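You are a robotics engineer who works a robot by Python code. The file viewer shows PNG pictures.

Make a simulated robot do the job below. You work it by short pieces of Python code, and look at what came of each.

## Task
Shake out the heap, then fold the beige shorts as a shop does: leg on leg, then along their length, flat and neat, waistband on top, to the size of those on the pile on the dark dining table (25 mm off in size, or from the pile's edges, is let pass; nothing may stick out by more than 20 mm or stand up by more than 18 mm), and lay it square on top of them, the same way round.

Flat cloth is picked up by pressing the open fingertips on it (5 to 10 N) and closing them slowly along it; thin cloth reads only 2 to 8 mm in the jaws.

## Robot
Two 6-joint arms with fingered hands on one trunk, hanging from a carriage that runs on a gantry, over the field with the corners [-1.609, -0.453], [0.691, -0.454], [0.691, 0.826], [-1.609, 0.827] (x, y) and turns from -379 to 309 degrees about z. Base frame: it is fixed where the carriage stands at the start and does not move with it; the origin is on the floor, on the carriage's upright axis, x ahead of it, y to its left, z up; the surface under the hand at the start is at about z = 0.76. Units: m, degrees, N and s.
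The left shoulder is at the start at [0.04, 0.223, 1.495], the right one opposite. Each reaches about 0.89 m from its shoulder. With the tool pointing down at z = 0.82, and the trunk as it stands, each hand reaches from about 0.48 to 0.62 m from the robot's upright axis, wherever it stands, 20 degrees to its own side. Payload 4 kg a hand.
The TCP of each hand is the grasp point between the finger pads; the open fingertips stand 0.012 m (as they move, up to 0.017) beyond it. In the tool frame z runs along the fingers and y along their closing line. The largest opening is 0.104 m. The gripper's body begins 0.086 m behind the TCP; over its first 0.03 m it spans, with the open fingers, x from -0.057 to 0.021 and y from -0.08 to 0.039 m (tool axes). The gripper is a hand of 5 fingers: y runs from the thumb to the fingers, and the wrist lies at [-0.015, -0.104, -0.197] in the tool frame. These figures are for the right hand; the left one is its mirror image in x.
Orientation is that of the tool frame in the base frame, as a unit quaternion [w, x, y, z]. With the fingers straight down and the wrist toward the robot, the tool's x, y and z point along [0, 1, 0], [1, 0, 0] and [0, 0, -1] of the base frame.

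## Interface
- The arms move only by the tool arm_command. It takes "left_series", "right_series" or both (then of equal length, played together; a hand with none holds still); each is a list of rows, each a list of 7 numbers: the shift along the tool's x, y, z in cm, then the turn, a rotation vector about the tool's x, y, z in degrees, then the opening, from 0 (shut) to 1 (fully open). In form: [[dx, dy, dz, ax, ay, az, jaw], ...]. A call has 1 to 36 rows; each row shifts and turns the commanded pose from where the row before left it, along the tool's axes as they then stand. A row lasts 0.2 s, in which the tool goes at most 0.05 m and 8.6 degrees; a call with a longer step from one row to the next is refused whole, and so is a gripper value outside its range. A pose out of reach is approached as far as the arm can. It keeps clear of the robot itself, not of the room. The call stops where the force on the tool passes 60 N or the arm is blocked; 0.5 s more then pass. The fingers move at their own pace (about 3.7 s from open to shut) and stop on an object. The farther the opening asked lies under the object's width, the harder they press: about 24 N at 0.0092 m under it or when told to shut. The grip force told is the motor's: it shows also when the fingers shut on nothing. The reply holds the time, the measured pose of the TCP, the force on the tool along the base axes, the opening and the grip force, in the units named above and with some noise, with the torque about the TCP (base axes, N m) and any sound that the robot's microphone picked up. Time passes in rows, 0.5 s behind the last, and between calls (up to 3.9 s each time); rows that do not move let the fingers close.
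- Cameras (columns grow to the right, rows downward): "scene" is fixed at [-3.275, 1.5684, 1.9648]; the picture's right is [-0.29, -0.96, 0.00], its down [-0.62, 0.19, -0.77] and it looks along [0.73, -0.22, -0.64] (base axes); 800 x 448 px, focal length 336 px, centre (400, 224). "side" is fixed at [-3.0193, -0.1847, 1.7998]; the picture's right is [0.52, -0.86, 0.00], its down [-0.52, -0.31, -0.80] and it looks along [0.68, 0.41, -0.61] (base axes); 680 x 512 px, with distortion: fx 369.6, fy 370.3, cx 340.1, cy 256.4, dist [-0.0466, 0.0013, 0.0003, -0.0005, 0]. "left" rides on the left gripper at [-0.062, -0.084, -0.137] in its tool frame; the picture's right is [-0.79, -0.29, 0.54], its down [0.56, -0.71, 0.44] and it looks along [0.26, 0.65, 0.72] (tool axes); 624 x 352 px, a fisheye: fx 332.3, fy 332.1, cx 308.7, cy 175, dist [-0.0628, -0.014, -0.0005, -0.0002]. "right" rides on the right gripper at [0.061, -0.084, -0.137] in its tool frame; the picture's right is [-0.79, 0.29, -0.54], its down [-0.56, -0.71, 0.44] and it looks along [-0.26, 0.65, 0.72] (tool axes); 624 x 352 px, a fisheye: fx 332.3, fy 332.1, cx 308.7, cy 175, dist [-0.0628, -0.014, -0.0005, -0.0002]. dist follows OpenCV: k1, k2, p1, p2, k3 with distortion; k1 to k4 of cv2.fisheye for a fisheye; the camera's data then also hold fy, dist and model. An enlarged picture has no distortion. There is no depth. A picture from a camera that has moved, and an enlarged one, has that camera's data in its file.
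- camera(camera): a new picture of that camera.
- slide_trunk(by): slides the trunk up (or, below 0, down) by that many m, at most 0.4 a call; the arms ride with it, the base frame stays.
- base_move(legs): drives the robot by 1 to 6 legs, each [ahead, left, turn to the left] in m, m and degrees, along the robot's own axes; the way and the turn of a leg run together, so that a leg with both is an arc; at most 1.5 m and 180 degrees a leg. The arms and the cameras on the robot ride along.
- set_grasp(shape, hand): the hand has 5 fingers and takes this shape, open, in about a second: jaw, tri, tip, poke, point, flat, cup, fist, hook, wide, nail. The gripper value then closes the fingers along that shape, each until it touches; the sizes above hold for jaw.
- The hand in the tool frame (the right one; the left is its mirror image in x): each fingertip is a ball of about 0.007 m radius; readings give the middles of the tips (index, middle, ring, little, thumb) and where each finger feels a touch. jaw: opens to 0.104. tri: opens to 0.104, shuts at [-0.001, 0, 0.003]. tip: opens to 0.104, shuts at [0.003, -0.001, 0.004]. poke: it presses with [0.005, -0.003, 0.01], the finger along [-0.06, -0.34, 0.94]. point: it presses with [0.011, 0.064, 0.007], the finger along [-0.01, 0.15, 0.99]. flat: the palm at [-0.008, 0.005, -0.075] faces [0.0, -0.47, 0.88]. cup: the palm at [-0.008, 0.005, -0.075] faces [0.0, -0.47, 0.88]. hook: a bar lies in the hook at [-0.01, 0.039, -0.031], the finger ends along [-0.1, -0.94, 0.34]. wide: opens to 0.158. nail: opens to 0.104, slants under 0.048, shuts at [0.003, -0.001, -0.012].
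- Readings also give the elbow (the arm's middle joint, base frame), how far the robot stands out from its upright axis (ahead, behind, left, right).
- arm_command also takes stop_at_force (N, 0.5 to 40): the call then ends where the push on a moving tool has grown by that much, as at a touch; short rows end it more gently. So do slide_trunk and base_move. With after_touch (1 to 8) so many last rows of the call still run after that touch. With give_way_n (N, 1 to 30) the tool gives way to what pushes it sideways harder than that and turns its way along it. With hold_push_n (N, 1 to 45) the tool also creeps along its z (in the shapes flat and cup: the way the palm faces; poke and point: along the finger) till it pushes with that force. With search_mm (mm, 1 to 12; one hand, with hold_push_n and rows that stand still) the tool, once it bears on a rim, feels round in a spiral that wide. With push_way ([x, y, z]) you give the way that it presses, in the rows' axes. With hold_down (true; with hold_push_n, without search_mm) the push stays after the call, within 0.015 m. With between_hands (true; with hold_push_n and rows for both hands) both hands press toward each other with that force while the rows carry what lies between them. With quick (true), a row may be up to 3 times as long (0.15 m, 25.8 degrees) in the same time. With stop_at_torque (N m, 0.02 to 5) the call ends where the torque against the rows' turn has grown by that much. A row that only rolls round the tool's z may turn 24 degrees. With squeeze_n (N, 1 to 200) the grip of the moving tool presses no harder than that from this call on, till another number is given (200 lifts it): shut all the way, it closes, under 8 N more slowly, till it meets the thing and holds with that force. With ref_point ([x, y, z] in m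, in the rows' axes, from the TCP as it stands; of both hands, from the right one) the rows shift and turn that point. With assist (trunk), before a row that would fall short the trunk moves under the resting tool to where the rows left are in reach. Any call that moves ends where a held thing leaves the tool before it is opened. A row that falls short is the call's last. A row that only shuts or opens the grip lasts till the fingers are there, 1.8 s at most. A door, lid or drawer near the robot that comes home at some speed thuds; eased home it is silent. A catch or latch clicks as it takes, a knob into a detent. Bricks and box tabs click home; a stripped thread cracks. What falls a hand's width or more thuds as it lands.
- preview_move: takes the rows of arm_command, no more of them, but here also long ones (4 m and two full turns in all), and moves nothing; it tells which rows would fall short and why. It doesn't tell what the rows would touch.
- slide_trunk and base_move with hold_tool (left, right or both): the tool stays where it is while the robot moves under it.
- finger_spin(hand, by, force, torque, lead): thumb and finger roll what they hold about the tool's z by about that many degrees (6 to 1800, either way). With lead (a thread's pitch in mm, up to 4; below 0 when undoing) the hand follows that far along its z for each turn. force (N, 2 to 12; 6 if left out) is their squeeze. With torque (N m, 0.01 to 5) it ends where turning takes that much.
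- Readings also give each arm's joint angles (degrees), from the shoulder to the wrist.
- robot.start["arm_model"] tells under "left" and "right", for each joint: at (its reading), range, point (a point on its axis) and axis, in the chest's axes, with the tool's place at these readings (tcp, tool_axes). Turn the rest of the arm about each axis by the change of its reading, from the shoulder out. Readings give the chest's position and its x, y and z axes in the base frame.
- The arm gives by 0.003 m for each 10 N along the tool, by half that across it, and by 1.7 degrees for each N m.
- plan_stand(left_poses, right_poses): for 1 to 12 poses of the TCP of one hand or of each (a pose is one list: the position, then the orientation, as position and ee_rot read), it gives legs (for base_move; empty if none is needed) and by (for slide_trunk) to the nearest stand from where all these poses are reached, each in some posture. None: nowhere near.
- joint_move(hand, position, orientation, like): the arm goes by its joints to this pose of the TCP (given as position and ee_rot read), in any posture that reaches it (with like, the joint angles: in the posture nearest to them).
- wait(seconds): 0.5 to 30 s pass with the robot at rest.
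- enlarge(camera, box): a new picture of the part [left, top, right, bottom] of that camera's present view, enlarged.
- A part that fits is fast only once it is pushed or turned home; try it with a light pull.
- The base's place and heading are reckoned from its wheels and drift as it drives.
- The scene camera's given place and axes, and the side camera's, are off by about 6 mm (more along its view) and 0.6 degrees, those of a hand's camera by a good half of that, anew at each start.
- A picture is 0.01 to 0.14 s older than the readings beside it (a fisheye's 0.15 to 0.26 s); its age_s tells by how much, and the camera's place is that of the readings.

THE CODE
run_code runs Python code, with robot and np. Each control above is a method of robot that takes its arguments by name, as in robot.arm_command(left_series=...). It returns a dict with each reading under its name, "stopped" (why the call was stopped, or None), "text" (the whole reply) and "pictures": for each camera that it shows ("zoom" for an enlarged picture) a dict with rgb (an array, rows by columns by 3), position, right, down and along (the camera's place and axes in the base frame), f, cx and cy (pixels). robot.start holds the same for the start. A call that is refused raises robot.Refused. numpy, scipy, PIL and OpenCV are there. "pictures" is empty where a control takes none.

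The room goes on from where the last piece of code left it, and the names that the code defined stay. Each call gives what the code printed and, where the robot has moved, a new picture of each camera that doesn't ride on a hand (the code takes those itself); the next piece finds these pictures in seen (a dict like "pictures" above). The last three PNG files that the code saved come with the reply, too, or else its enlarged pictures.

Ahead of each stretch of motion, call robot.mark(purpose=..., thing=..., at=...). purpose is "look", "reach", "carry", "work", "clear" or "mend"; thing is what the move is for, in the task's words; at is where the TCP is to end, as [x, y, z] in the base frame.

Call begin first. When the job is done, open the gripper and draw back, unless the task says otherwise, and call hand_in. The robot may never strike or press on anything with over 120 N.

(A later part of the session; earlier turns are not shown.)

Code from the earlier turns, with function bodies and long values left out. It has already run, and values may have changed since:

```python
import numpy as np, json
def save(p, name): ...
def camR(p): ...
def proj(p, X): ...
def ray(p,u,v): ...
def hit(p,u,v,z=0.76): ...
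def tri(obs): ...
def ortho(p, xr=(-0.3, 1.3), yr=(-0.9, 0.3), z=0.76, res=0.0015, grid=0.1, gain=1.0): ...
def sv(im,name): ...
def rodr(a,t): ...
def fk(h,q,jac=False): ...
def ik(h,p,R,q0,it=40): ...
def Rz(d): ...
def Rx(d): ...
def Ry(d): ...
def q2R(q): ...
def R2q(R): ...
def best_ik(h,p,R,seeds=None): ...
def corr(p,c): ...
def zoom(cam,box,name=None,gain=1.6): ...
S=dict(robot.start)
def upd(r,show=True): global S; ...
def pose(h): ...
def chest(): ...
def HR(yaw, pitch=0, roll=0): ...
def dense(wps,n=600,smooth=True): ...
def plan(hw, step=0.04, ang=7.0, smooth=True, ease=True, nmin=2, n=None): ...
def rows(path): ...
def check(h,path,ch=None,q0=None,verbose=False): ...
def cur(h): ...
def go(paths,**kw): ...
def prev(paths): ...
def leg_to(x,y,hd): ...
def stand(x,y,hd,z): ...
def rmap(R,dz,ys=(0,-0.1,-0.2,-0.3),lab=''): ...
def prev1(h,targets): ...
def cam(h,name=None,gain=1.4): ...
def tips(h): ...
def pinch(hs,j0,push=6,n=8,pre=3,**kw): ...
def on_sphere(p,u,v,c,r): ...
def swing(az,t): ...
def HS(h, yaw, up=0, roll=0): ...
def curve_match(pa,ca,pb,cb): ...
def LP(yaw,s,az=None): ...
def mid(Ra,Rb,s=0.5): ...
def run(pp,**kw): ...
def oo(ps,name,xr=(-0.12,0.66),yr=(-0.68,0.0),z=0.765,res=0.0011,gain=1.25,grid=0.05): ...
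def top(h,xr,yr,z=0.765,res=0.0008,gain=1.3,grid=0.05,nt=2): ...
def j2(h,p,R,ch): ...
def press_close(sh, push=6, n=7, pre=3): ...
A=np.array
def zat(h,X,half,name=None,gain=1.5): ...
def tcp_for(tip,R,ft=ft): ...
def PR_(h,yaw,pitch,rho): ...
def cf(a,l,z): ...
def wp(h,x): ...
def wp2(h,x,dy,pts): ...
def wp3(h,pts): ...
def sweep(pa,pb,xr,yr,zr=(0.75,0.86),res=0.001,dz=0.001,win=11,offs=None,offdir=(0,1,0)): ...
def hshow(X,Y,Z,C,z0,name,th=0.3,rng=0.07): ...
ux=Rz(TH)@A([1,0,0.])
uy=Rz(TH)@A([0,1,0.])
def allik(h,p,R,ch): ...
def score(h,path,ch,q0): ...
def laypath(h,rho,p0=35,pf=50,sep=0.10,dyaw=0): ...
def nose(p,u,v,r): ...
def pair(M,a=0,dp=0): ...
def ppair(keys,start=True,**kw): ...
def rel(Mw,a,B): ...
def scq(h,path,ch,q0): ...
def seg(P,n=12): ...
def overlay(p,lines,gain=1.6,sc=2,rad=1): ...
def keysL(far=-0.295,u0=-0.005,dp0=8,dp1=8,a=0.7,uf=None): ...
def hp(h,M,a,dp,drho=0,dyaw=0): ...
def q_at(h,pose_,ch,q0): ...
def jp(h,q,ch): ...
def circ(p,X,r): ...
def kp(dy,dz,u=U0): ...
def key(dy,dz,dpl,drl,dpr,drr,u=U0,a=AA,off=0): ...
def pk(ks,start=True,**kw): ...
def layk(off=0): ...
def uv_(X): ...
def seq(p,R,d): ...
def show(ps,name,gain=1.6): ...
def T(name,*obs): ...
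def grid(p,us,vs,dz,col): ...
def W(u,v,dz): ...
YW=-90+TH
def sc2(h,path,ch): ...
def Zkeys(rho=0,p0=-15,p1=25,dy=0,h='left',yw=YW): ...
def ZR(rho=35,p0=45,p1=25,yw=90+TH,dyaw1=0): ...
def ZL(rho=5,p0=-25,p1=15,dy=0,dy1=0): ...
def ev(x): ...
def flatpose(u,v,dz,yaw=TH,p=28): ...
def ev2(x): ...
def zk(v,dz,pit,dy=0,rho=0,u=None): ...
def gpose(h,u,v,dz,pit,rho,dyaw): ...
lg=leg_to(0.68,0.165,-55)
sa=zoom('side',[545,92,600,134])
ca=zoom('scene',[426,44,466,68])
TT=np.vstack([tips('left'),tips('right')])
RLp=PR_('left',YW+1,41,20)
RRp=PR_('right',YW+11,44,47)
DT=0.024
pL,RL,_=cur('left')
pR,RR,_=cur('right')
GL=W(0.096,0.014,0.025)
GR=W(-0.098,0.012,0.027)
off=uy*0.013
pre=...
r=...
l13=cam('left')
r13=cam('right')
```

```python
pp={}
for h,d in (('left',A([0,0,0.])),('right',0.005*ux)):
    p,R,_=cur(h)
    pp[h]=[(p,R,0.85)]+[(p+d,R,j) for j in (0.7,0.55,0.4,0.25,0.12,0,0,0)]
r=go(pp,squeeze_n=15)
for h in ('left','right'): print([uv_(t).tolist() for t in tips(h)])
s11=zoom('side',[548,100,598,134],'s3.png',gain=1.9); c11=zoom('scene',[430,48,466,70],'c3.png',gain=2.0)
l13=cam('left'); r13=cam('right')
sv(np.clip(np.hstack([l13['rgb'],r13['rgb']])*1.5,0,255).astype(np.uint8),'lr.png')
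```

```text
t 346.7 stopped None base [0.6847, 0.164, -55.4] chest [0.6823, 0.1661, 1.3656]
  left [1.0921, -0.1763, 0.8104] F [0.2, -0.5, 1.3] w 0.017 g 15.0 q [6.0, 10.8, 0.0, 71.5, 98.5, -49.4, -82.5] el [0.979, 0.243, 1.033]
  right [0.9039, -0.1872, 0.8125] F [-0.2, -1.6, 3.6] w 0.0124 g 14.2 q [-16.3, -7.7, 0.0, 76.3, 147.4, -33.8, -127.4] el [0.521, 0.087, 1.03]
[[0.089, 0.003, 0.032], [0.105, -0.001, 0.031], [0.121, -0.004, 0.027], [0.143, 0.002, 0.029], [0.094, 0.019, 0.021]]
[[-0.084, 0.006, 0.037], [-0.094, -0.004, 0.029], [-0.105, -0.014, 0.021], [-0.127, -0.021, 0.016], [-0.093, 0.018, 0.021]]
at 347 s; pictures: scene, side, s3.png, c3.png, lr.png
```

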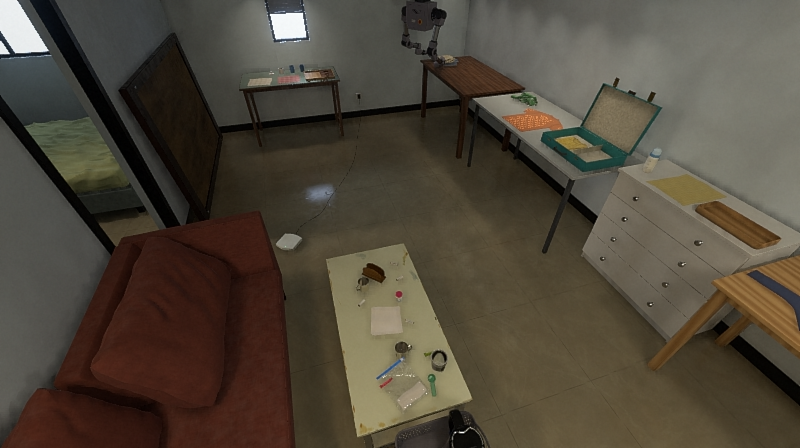

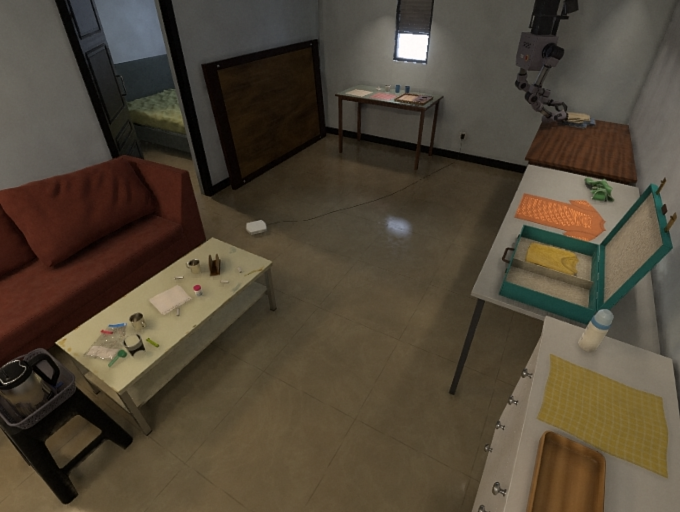

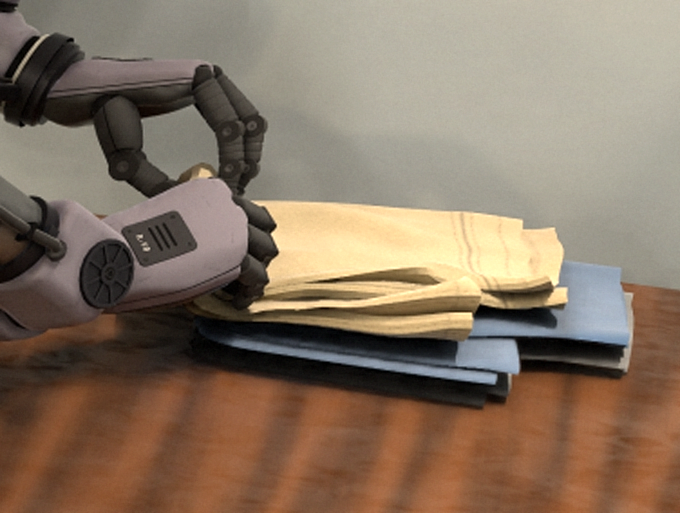

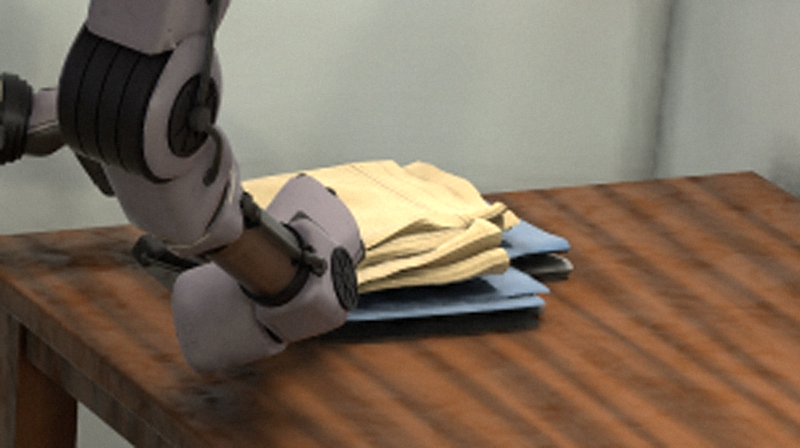

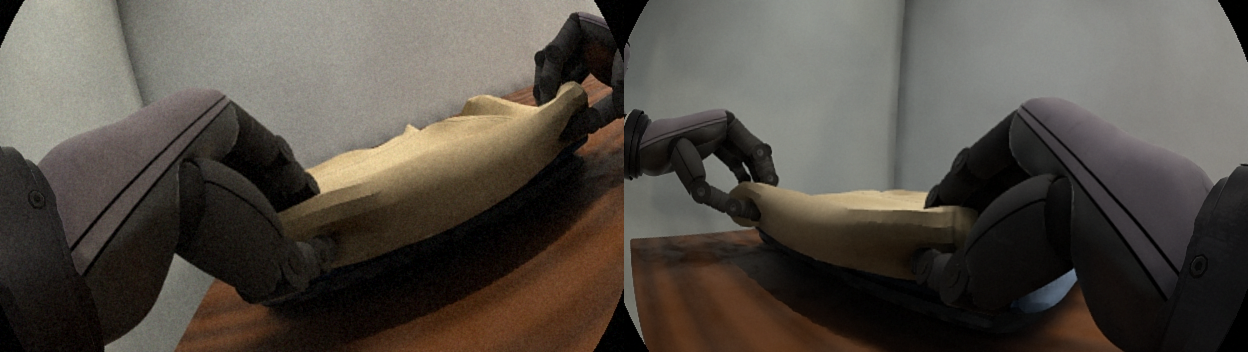

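```python
P0={h:pose(h) for h in ('left','right')}; M0=(P0['left'][0]+P0['right'][0])/2; m0=uv_(M0); print(m0)
U0=float(m0[0])-0.004; AA=0.0
def key(dy,dz,dpl,drl,dpr,drr,u=None,a=0.0,off=0):
    M=kp(dy,dz+off,U0 if u is None else u); return {'left':hp('left',M,a,dpl,drl),'right':hp('right',M,a,dpr,drr)}
UP=[key(-0.003,0.06,1,0,7,0,u=m0[0]),key(-0.065,0.14,1,0,13,0,u=m0[0]-0.001),key(-0.15,0.225,1,0,14,0),key(-0.22,0.272,1,0,14,0),key(-0.272,0.268,0,-1,13,0),key(-0.279,0.232,0,-1,13,0)]
DN=[key(-0.245,0.222,1,0,13,0),key(-0.215,0.194,3,0,13,0),key(-0.17,0.178,5,0,13,0),key(-0.12,0.152,6,0,13,0),key(-0.07,0.112,6,0,12,0),key(-0.037,0.068,5,0,8,0),key(-0.029,0.036,4,0,4,0)]
up=pk(UP,step=0.02); sim=pk(UP+DN,step=0.03)
print(len(up['left']),len(sim['left'])); print(robot.preview_move(**{h+'_series':rows(p)[:36] for h,p in sim.items()})['text'][:500])
for h in sim: print(check(h,sim[h],verbose=True))
```

```text
[0.002 0.012 0.026]
25 29
every row is in reach
left fingertips at the last pose, as now bent (base frame): [[1.083, -0.227, 0.829], [1.099, -0.231, 0.825], [1.116, -0.232, 0.822], [1.137, -0.225, 0.825], [1.087, -0.211, 0.815]]
right fingertips at the last pose, as now bent (base frame): [[0.91, -0.233, 0.831], [0.901, -0.244, 0.824], [0.89, -0.255, 0.817], [0.869, -0.262, 0.813], [0.901, -0.222, 0.815]]
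[ 1.092 -0.176  0.81 ] [  6.  11.   0.  72.  98. -49. -82.] 0.0
[ 1.092 -0.18   0.82 ] [  6.  11.   0.  74.  97. -49. -80.] 0.0002
[ 1.093 -0.189  0.839] [  5.  10.   0.  78.  94. -49. -76.] 0.0
[ 1.093 -0.204  0.864] [  6.   9.   0.  82.  89. -48. -70.] 0.0
[ 1.094 -0.222  0.888] [  7.   7.   0.  85.  84. -49. -64.] 0.0
[ 1.094 -0.241  0.91 ] [  9.   6.   0.  87.  79. -49. -59.] 0.0
[ 1.095 -0.261  0.932] [ 11.   4.   0.  88.  74. -50. -55.] 0.0
[ 1.095 -0.28   0.954] [ 14.   2.   0.  88.  70. -51. -52.] 0.0
[ 1.095 -0.301  0.975] [ 17.  -0.   0.  88.  66. -52. -49.] 0.0
[ 1.096 -0.322  0.995] [ 20.  -2.   0.  86.  62. -53. -46.] 0.0
[ 1.096 -0.345  1.014] [ 24.  -4.   0.  84.  59. -53. -44.] 0.0
[ 1.097 -0.366  1.034] [ 27.  -6.   0.  82.  57. -53. -43.] 0.0
[ 1.098 -0.39   1.051] [ 32.  -7.   0.  78.  55. -53. -42.] 0.0
[ 1.1   -0.418  1.056] [ 37.  -8.   0.  70.  55. -50. -44.] 0.0
[ 1.101 -0.448  1.054] [ 43.  -9.   0.  60.  56. -47. -48.] 0.0001
[ 1.102 -0.465  1.036] [ 47.  -9.   0.  49.  62. -43. -55.] 0.0002
[ 1.102 -0.46   1.012] [ 48.  -8.   0.  44.  68. -42. -62.] 0.0001
[ 1.1   -0.431  1.005] [ 40.  -7.   0.  56.  66. -45. -57.] 0.0
[ 1.099 -0.411  0.984] [ 36.  -6.   0.  59.  70. -45. -61.] 0.0
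[ 1.098 -0.385  0.971] [ 31.  -4.   0.  64.  73. -46. -63.] 0.0
[ 1.097 -0.357  0.961] [ 26.  -2.   0.  70.  75. -47. -63.] 0.0
[ 1.096 -0.331  0.949] [ 22.  -1.   0.  74.  78. -48. -64.] 0.0
[ 1.094 -0.306  0.934] [ 18.   1.   0.  77.  82. -48. -67.] 0.0
[ 1.093 -0.282  0.917] [ 15.   3.   0.  78.  86. -48. -69.] 0.0
[ 1.092 -0.26   0.897] [ 12.   5.   0.  77.  90. -48. -73.] 0.0
[ 1.091 -0.24   0.876] [ 10.   7.   0.  76.  94. -48. -77.] 0.0
[ 1.09  -0.225  0.85 ] [ 10.   8.   0.  72.  98. -49. -82.] 0.0
[ 1.09  -0.219  0.83 ] [ 11.   8.   0.  67. 101. -50. -87.] 0.0
[ 1.09  -0.218  0.82 ] [ 12.   8.   0.  63. 103. -50. -89.] 0.0
{'margin': np.float64(13.7), 'err': np.float64(0.0002), 'dq': np.float64(11.7), 'q': array([ 11.9,   8.2,   0. ,  63.5, 102.5, -50.3, -89.5]), 'elmin': array([0.96 , 0.007, 1.031]), 'elmax': array([1.004, 0.244, 1.158])}
[ 0.904 -0.187  0.812] [ -16.   -8.    0.   76.  147.  -34. -127.] 0.0
[ 0.904 -0.191  0.822] [ -17.   -8.    0.   78.  147.  -34. -128.] 0.0001
[ 0.904 -0.2    0.841] [ -17.   -7.    0.   81.  147.  -34. -130.] 0.0
[ 0.905 -0.215  0.866] [ -17.   -7.    0.   86.  143.  -32. -127.] 0.0
[ 0.906 -0.233  0.89 ] [ -17.   -6.    0.   91.  139.  -29. -122.] 0.0
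[ 0.906 -0.252  0.912] [ -16.   -6.    0.   95.  135.  -26. -118.] 0.0
[ 0.907 -0.271  0.934] [ -15.   -5.    0.   99.  129.  -23. -111.] 0.0001
[ 0.907 -0.291  0.956] [-14.  -5.   0. 104. 117. -20. -98.] 0.0
[ 0.907 -0.312  0.977] [-12.  -6.   0. 107. 103. -19. -84.] 0.0
[ 0.907 -0.333  0.997] [ -9.  -6.   0. 109.  90. -18. -72.] 0.0001
[ 0.908 -0.355  1.016] [ -7.  -6.   0. 110.  80. -18. -61.] 0.0
[ 0.909 -0.377  1.036] [ -4.  -6.   0. 110.  70. -19. -50.] 0.0
[ 0.91  -0.401  1.053] [  0.  -5.   0. 109.  63. -19. -43.] 0.0
[ 0.912 -0.429  1.058] [  4.  -2.   0. 105.  64. -18. -40.] 0.0
[ 0.913 -0.459  1.056] [  8.   1.   0. 100.  67. -17. -40.] 0.0001
[ 0.914 -0.476  1.038] [ 11.   4.   0.  94.  79. -16. -50.] 0.0
[ 0.914 -0.471  1.014] [ 10.   6.   0.  91.  95. -16. -64.] 0.0001
[ 0.912 -0.442  1.007] [  6.   4.   0.  95.  93. -16. -64.] 0.0
[ 0.911 -0.422  0.986] [  3.   4.   0.  94. 106. -16. -78.] 0.0001
[ 0.91  -0.396  0.973] [  0.   3.   0.  95. 113. -17. -86.] 0.0
[ 0.909 -0.368  0.964] [ -3.   2.   0.  97. 116. -17. -91.] 0.0001
[ 0.907 -0.342  0.951] [ -6.   0.   0.  97. 123. -19. -99.] 0.0001
[ 0.906 -0.316  0.936] [  -9.   -1.    0.   95.  131.  -21. -108.] 0.0001
[ 0.905 -0.293  0.919] [ -11.   -2.    0.   93.  136.  -24. -115.] 0.0
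[ 0.904 -0.271  0.899] [ -13.   -3.    0.   90.  141.  -28. -122.] 0.0
[ 0.903 -0.251  0.878] [ -14.   -4.    0.   86.  144.  -30. -125.] 0.0
[ 0.902 -0.236  0.853] [ -14.   -4.    0.   81.  147.  -33. -128.] 0.0
[ 0.902 -0.23   0.832] [ -13.   -4.    0.   76.  149.  -34. -129.] 0.0
[ 0.902 -0.229  0.822] [ -12.   -4.    0.   74.  150.  -35. -129.] 0.0
{'margin': np.float64(13.7), 'err': np.float64(0.0001), 'dq': np.float64(15.6), 'q': array([ -11.9,   -4.4,    0. ,   73.9,  150.3,  -35. , -129.2]), 'elmin': array([ 0.509, -0.086,  1.02 ]), 'elmax': array([0.563, 0.089, 1.034])}
at 347 s; pictures: scene, side
```

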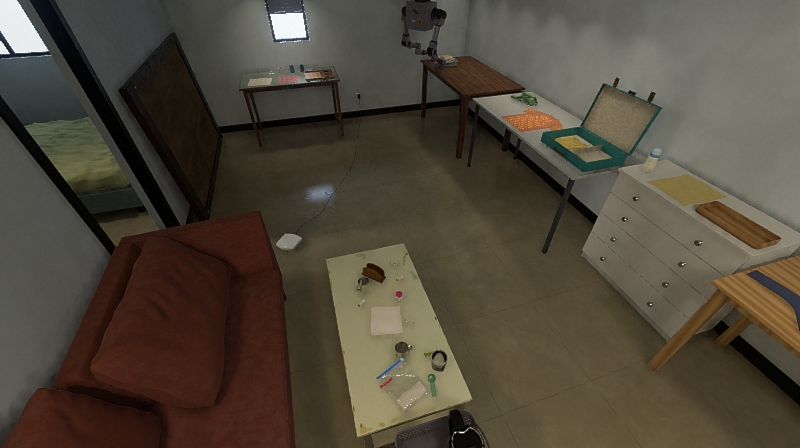

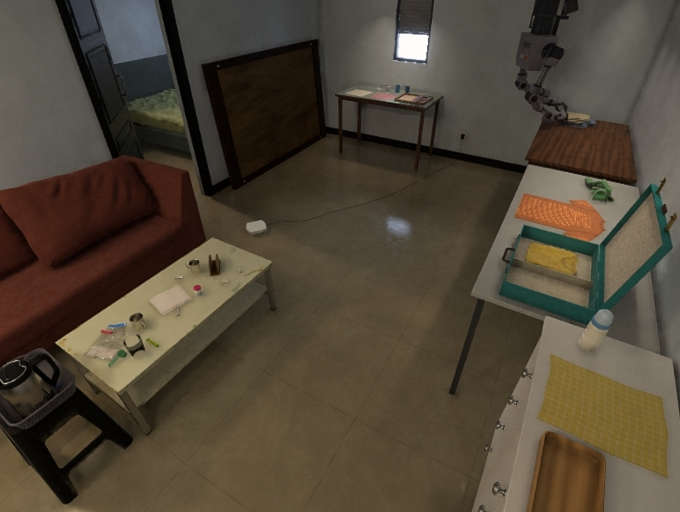

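```python
robot.mark(purpose='carry',thing='the folded beige shorts, square onto the pile',at=[1.09,-0.218,0.82])
up=pk(UP[:4]+[key(-0.283,0.262,0,-1,13,0)],step=0.021)
r=run(up)
s7=zoom('side',[555,80,620,135],'s3.png'); c7=zoom('scene',[430,35,480,72],'c3.png',gain=1.9)
```

```text
t 351.6 stopped None base [0.6847, 0.164, -55.4] chest [0.6822, 0.1665, 1.3656]
  left [1.1012, -0.4704, 1.046] F [0.1, -0.6, -1.4] w 0.0071 g 14.8 q [48.8, -9.5, 0.0, 47.7, 60.8, -43.3, -54.1] el [0.998, 0.001, 1.165]
  right [0.9143, -0.4827, 1.0459] F [-0.3, -0.8, -0.3] w 0.0086 g 14.8 q [11.6, 3.6, 0.0, 94.4, 74.5, -16.5, -45.3] el [0.56, -0.087, 1.035]
at 352 s; pictures: scene, side, s3.png, c3.png
```

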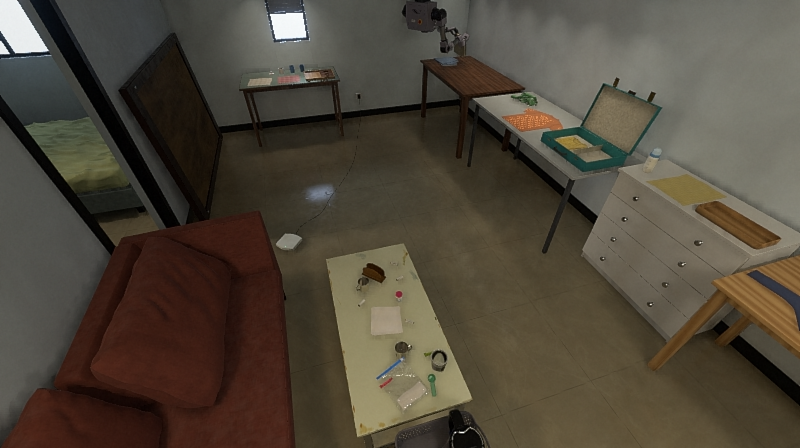

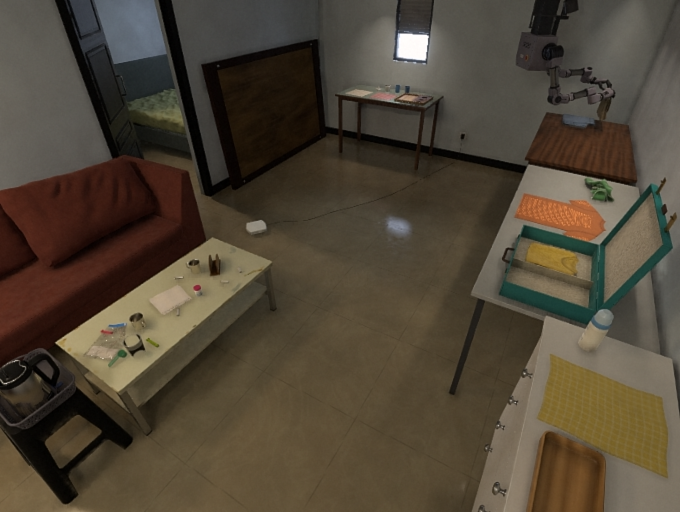

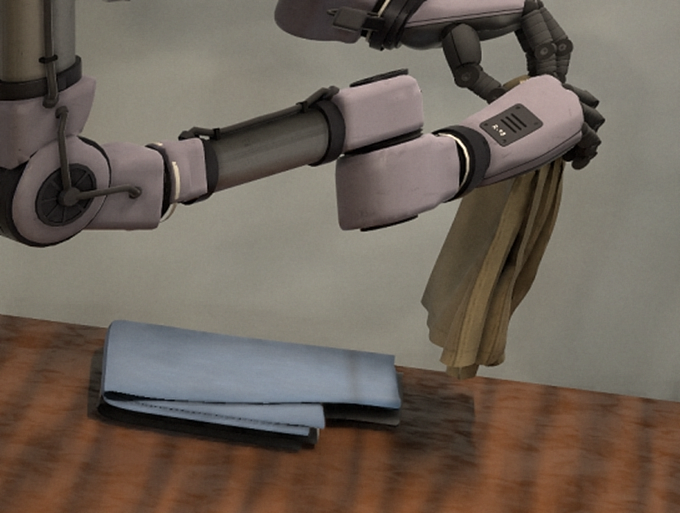

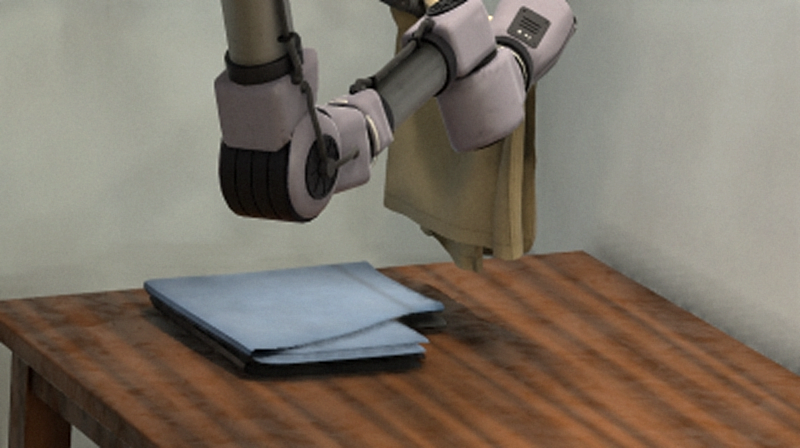

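```python
T('W- tip',(s7,462,378),(c7,478,272)); T('H',(s7,452,366),(c7,505,260)); T('Hin',(s7,421,303),(c7,386,205)); T('W+',(s7,431,340),(c7,424,232))
print(uv_(pose('left')[0]),uv_(pose('right')[0]))
s8=zoom('side',[588,104,612,124],'s3.png',gain=2.2); c8=zoom('scene',[452,50,468,60],'c3.png',gain=2.3)
```

```text
W- tip [-0.034 -0.31   0.027] [0.0013 0.0013]
H [-0.134 -0.284  0.063] [0.0003 0.0003]
Hin [ 0.104 -0.266  0.062] [0.0012 0.0012]
W+ [ 0.038 -0.28   0.047] [0.0038 0.0038]
[ 0.091 -0.281  0.261] [-0.096 -0.284  0.261]
at 354 s; pictures: s3.png, c3.png
```

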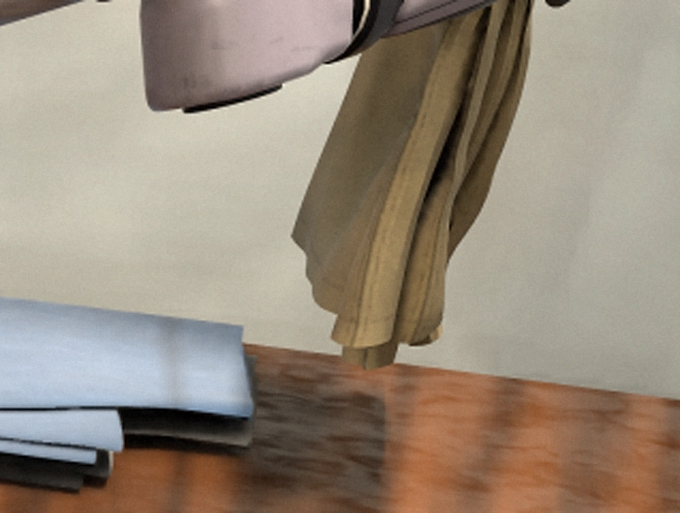

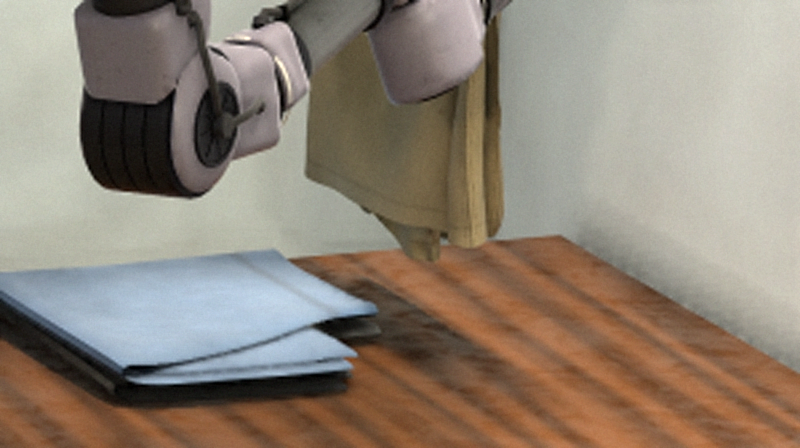

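```python
DN1=[key(-0.279,0.226,0,-1,13,0),key(-0.25,0.219,1,0,13,0),key(-0.226,0.206,2,0,13,0),key(-0.205,0.197,3,0,13,0),key(-0.168,0.188,5,0,13,0),key(-0.12,0.165,6,0,13,0)]
d1=pk(DN1,step=0.013)
print(len(d1['left']))
r=run(d1)
s8=zoom('side',[563,100,606,134],'s3.png',gain=1.9); c8=zoom('scene',[436,48,468,70],'c3.png',gain=2.0)
```

```text
20
t 357.9 stopped None base [0.6847, 0.164, -55.4] chest [0.6821, 0.1664, 1.3656]
  left [1.093, -0.3093, 0.9482] F [-0.1, -1.0, -1.1] w 0.0072 g 15.0 q [17.8, 0.7, 0.0, 79.2, 78.9, -47.8, -62.6] el [0.968, 0.152, 1.047]
  right [0.9065, -0.3184, 0.9512] F [-0.4, -1.2, 0.1] w 0.0085 g 14.8 q [-9.6, -1.8, 0.0, 99.6, 120.8, -19.5, -98.5] el [0.514, 0.035, 1.021]
at 358 s; pictures: scene, side, s3.png, c3.png
```

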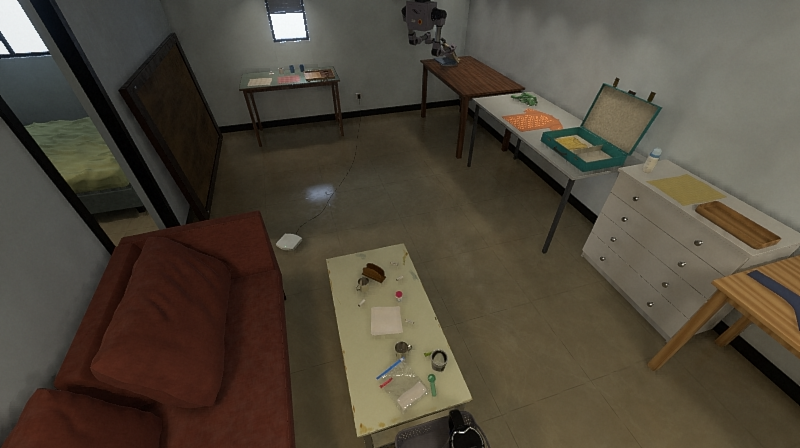

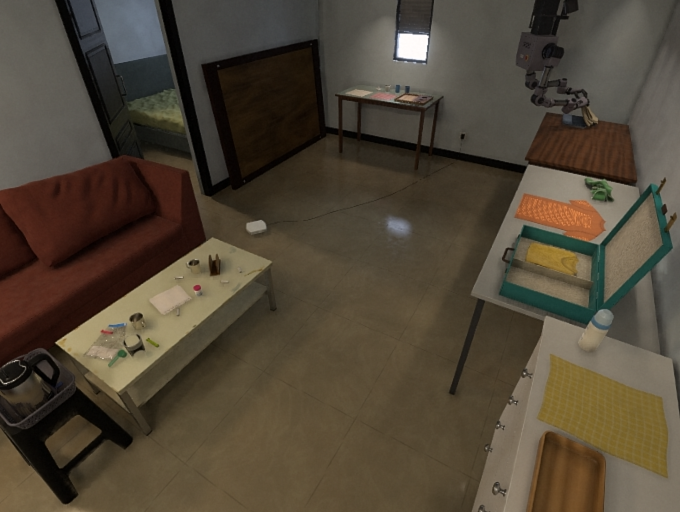

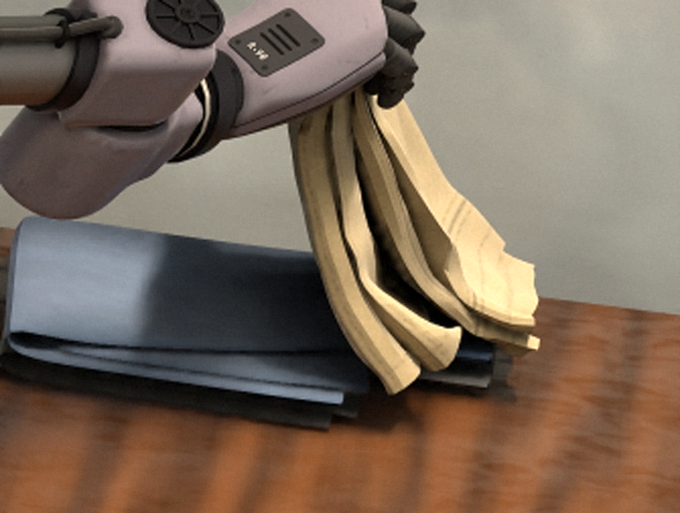

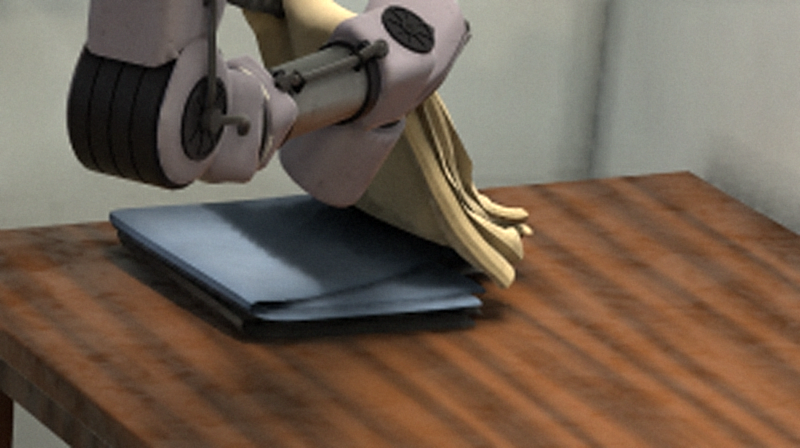

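```python
d2=pk([key(-0.075,0.127,6,0,12,0),key(-0.042,0.078,5,0,9,0),key(-0.034,0.052,4,0,6,0)],step=0.014)
r=run(d2)
s8=zoom('side',[556,100,602,134],'s3.png',gain=1.9); c8=zoom('scene',[432,48,466,70],'c3.png',gain=2.0)
l7=cam('left'); r7=cam('right')
sv(np.clip(np.hstack([l7['rgb'],r7['rgb']])*1.6,0,255).astype(np.uint8),'lr.png')
```

```text
t 361.0 stopped None base [0.6847, 0.164, -55.4] chest [0.6821, 0.1664, 1.3656]
  left [1.0911, -0.2229, 0.8359] F [0.3, -0.9, -0.4] w 0.0072 g 14.9 q [11.1, 7.9, 0.0, 68.2, 99.2, -49.3, -85.3] el [0.981, 0.209, 1.037]
  right [0.9024, -0.234, 0.8391] F [-0.7, -1.1, 1.0] w 0.0084 g 14.8 q [-12.8, -4.4, 0.0, 78.0, 148.4, -33.4, -128.3] el [0.517, 0.06, 1.024]
at 361 s; pictures: scene, side, s3.png, c3.png, lr.png
```

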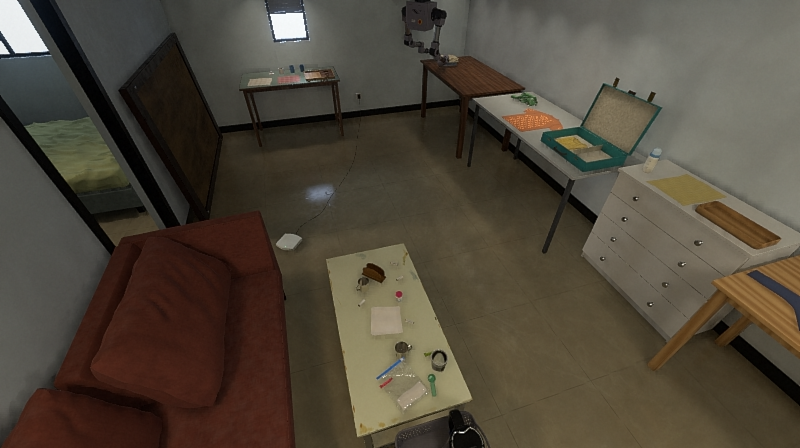

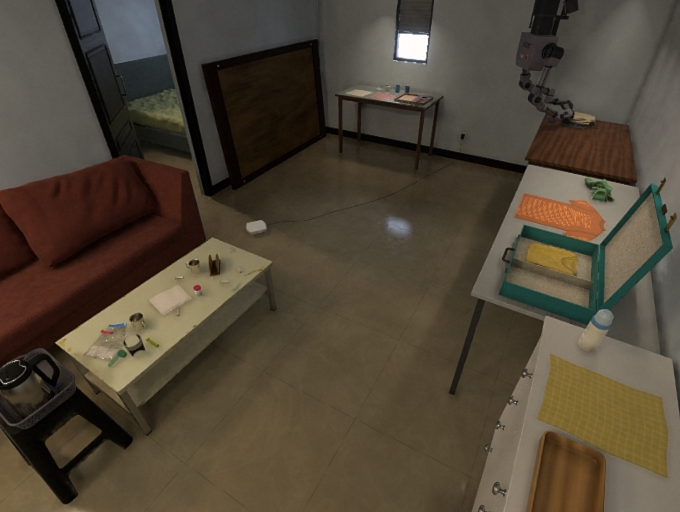

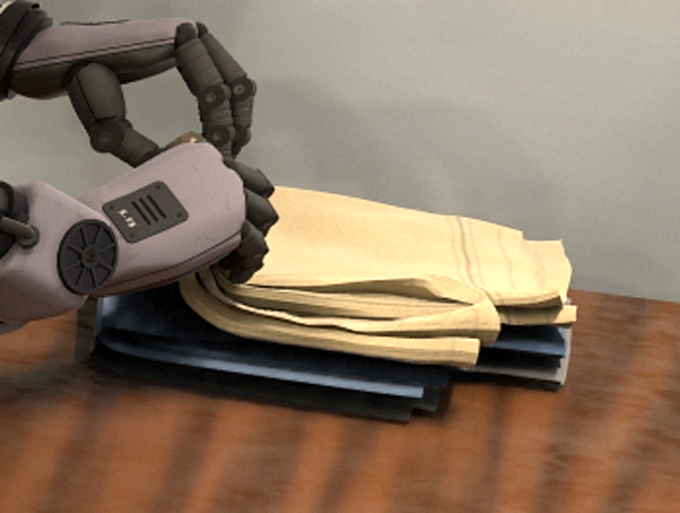

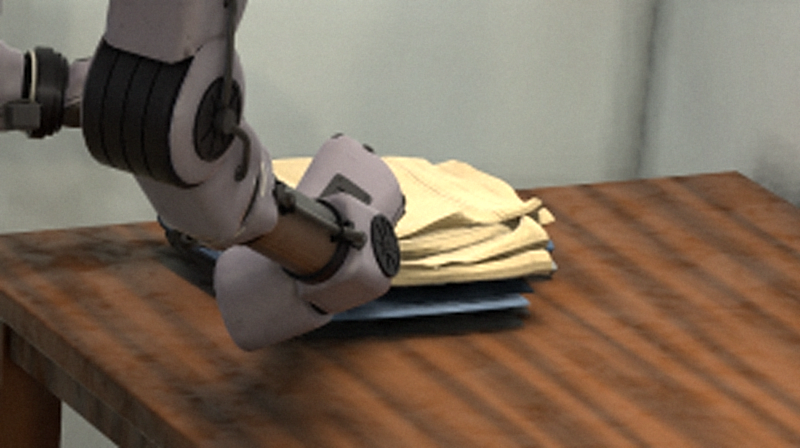

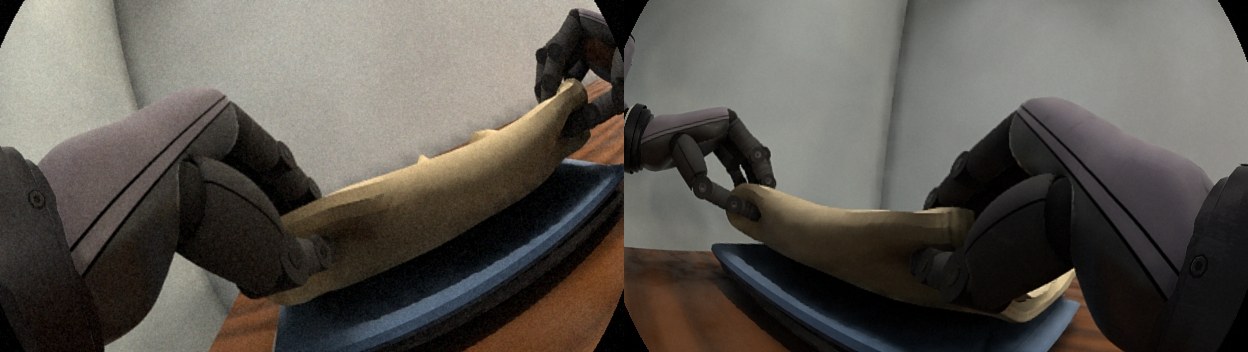

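```python
T('W- tip',(s8,577,312),(c8,554,218)); T('W+2',(s8,561,240),(c8,452,160)); T('H lower',(s8,479,352),(c8,552,265)); T('H upper top',(s8,484,291),(c8,527,217)); T('pocket bulge',(s8,432,275),(c8,462,211))
print(uv_(pose('left')[0]),uv_(pose('right')[0]))
```

```text
W- tip [-0.047 -0.264  0.02 ] [0.0015 0.0015]
W+2 [ 0.129 -0.26   0.021] [0.0003 0.0003]
H lower [-0.154 -0.208  0.017] [0.0017 0.0017]
H upper top [-0.117 -0.202  0.044] [0.0019 0.0019]
pocket bulge [-0.055 -0.177  0.035] [0.0011 0.0011]
[ 0.093 -0.033  0.051] [-0.096 -0.035  0.054]
at 361 s; pictures: none, as the robot has not moved
```

```python
r=run(pk([key(-0.031,0.036,4,0,4,0)],step=0.005,n=4,ease=False))
robot.mark(purpose='clear',thing='let go of the beige shorts on the pile',at=[1.092,-0.195,0.83])
pL,RL,_=cur('left'); pR,RR,_=cur('right')
def seq(p,R,d): 
    o=A([0,0.003,0.003])
    return [(p,R,0),(p+o,R,0.15),(p+o,R,0.3),(p+o*2,R,0.42),(p+o*2,R,0.42)]+[(p+o*2+A(d)*f,R,j) for f,j in ((0.15,0.5),(0.4,0.6),(0.65,0.7),(0.88,0.8),(1,0.8))]
rel_={'left':seq(pL,RL,(0.003,0.026,0.006)),'right':seq(pR,RR,(-0.010,0.024,0.006))}
r=run(rel_,squeeze_n=200)
for h in ('left','right'): print([uv_(t).tolist() for t in tips(h)])
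s8=zoom('side',[556,100,602,134],'s3.png',gain=1.9); c8=zoom('scene',[432,48,466,70],'c3.png',gain=2.0)
l8=cam('left'); r8=cam('right')
sv(np.clip(np.hstack([l8['rgb'],r8['rgb']])*1.6,0,255).astype(np.uint8),'lr.png')
```

```text
t 362.4 stopped None base [0.6847, 0.164, -55.4] chest [0.6822, 0.1663, 1.3656]
  left [1.0905, -0.2199, 0.8202] F [0.3, -0.3, 1.2] w 0.0073 g 15.5 q [12.6, 8.2, 0.0, 62.6, 102.6, -50.6, -89.5] el [0.988, 0.203, 1.04]
  right [0.9019, -0.2302, 0.8223] F [-0.9, -0.8, 1.4] w 0.0084 g 15.1 q [-11.6, -4.3, 0.0, 73.7, 150.5, -35.0, -129.1] el [0.52, 0.054, 1.023]
t 365.2 stopped None base [0.6847, 0.164, -55.4] chest [0.6822, 0.1664, 1.3656]
  left [1.0934, -0.1872, 0.8315] F [0.5, -0.7, -0.1] w 0.0823 g 0.1 q [6.6, 11.1, 0.0, 72.2, 102.6, -49.9, -84.7] el [0.982, 0.241, 1.034]
  right [0.8923, -0.2005, 0.8341] F [-0.7, -0.9, 0.9] w 0.0828 g 0.1 q [-17.6, -5.9, 0.0, 81.1, 147.4, -33.7, -127.4] el [0.508, 0.088, 1.03]
[[0.086, -0.032, 0.08], [0.106, -0.037, 0.075], [0.127, -0.04, 0.072], [0.153, -0.032, 0.075], [0.095, 0.036, 0.01]]
[[-0.089, -0.028, 0.088], [-0.1, -0.04, 0.078], [-0.114, -0.054, 0.07], [-0.139, -0.062, 0.062], [-0.11, 0.029, 0.011]]
at 365 s; pictures: scene, side, s3.png, c3.png, lr.png
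```

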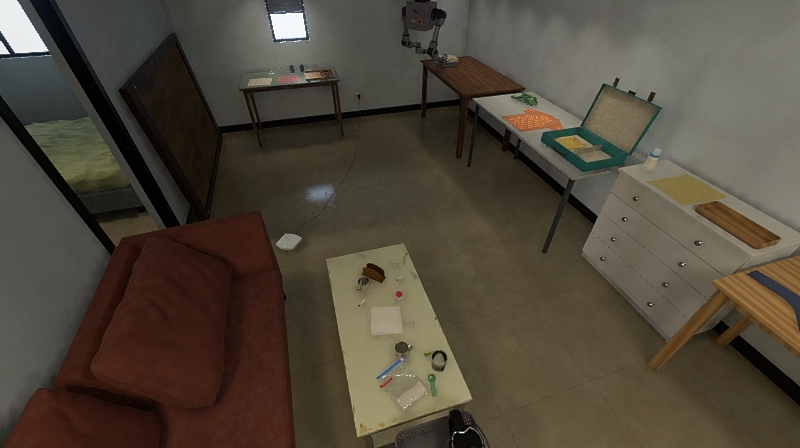

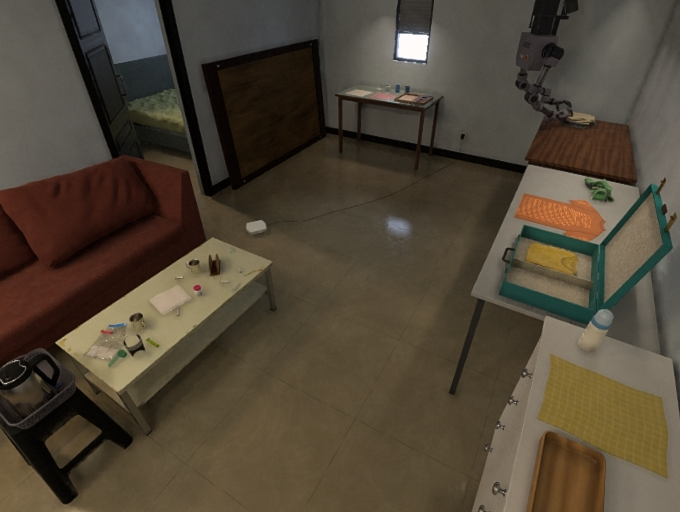

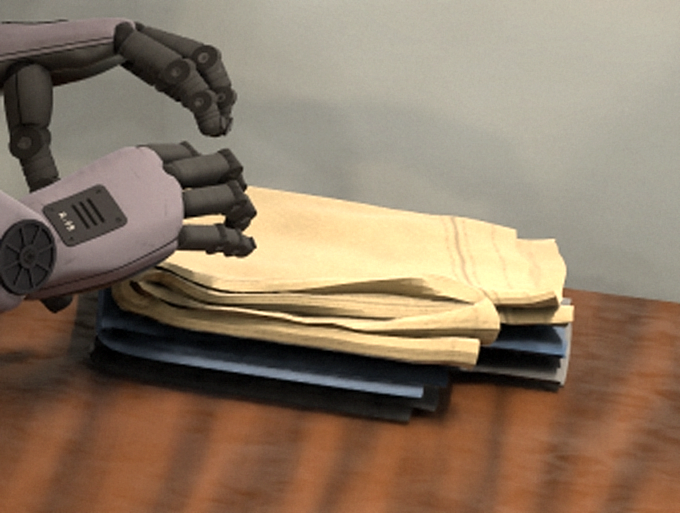

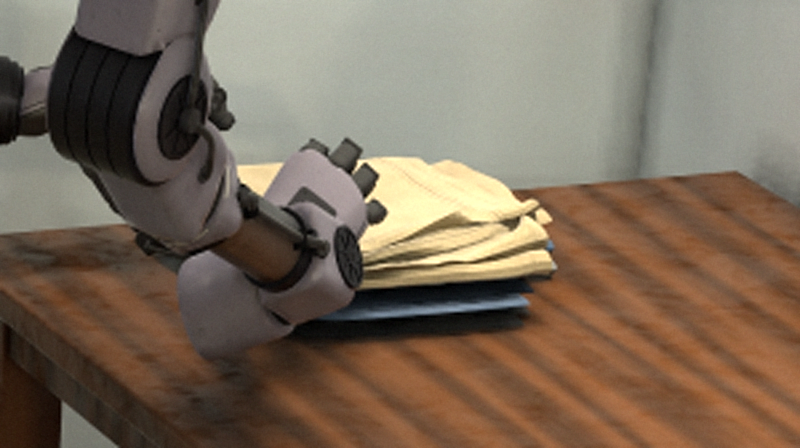

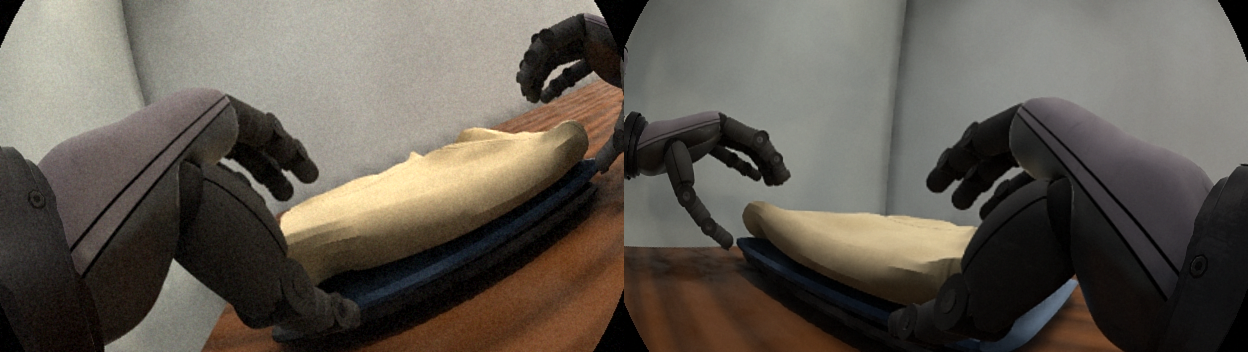

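```python
L0=cam('left'); R0=cam('right')
show([L0,R0],'a.png',1.5)
sd=zoom('side',[556,100,602,134]); sc_=zoom('scene',[432,48,466,70])
print(sd['rgb'].shape,sc_['rgb'].shape)
sv(np.clip(sd['rgb']*1.9,0,255).astype(np.uint8),'b.png'); sv(np.clip(sc_['rgb']*1.9,0,255).astype(np.uint8),'c.png')
print(uv_(A(L0['position'])),uv_(A(R0['position'])))
print(S['left_joint angles'],S['right_joint angles'],S['trunk travel left (down, up)'])
for h in ('left','right'): print(h,[uv_(t) for t in tips(h)])
```

```text
(513, 680, 3) (448, 800, 3)
[0.084 0.167 0.091] [-0.193  0.143  0.081]
[6.6, 11.1, 0.0, 72.2, 102.6, -49.9, -84.7] [-17.6, -5.9, 0.0, 81.1, 147.4, -33.7, -127.4] [-0.538, 0.262]
left [array([ 0.086, -0.032,  0.08 ]), array([ 0.106, -0.037,  0.075]), array([ 0.127, -0.04 ,  0.072]), array([ 0.153, -0.032,  0.075]), array([0.095, 0.036, 0.01 ])]
right [array([-0.089, -0.028,  0.088]), array([-0.1  , -0.04 ,  0.078]), array([-0.114, -0.054,  0.07 ]), array([-0.139, -0.062,  0.062]), array([-0.11 ,  0.029,  0.011])]
at 365 s; pictures: a.png, b.png, c.png
```

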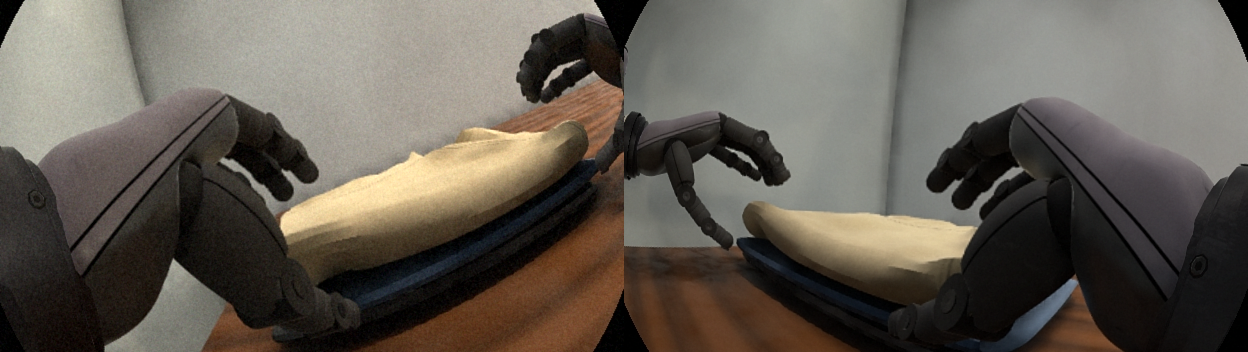

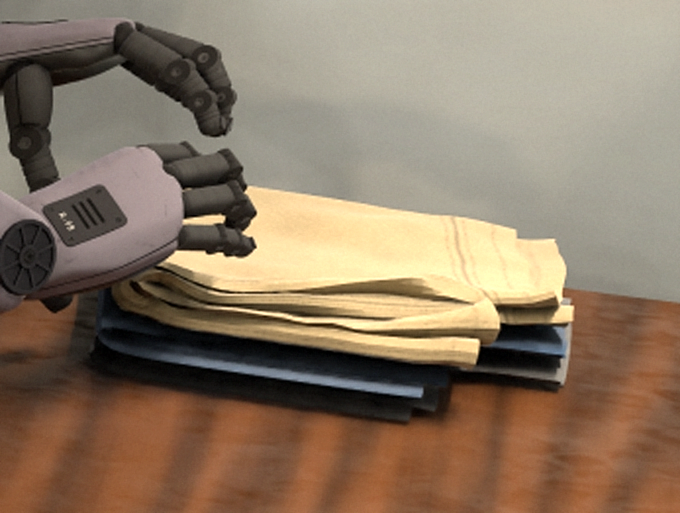

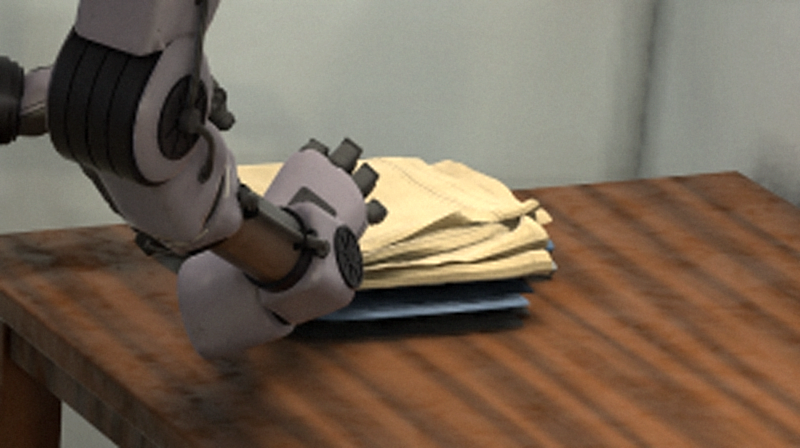

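```python
La=zoom('left',[440,90,620,230]); Ra=zoom('right',[90,160,290,310])
Lb=zoom('left',[260,110,500,320]); Rb=zoom('right',[170,170,380,330])
print(La['rgb'].shape,Ra['rgb'].shape)
us=np.arange(-0.14,0.141,0.01)
def G(p): 
    return overlay(p,[grid(p,us,[0.0],0.0,(255,0,0)),grid(p,us,[-0.015],0.02,(0,255,0)),grid(p,us,[-0.015],0.03,(0,255,255)),grid(p,us,[-0.015],0.04,(255,0,255))],gain=1.4,sc=2,rad=2)
sv(G(La),'a.png'); sv(G(Ra),'b.png'); sv(G(Lb),'c.png')
```

```text
(624, 624, 3) (624, 624, 3)
at 365 s; pictures: a.png, b.png, c.png
```

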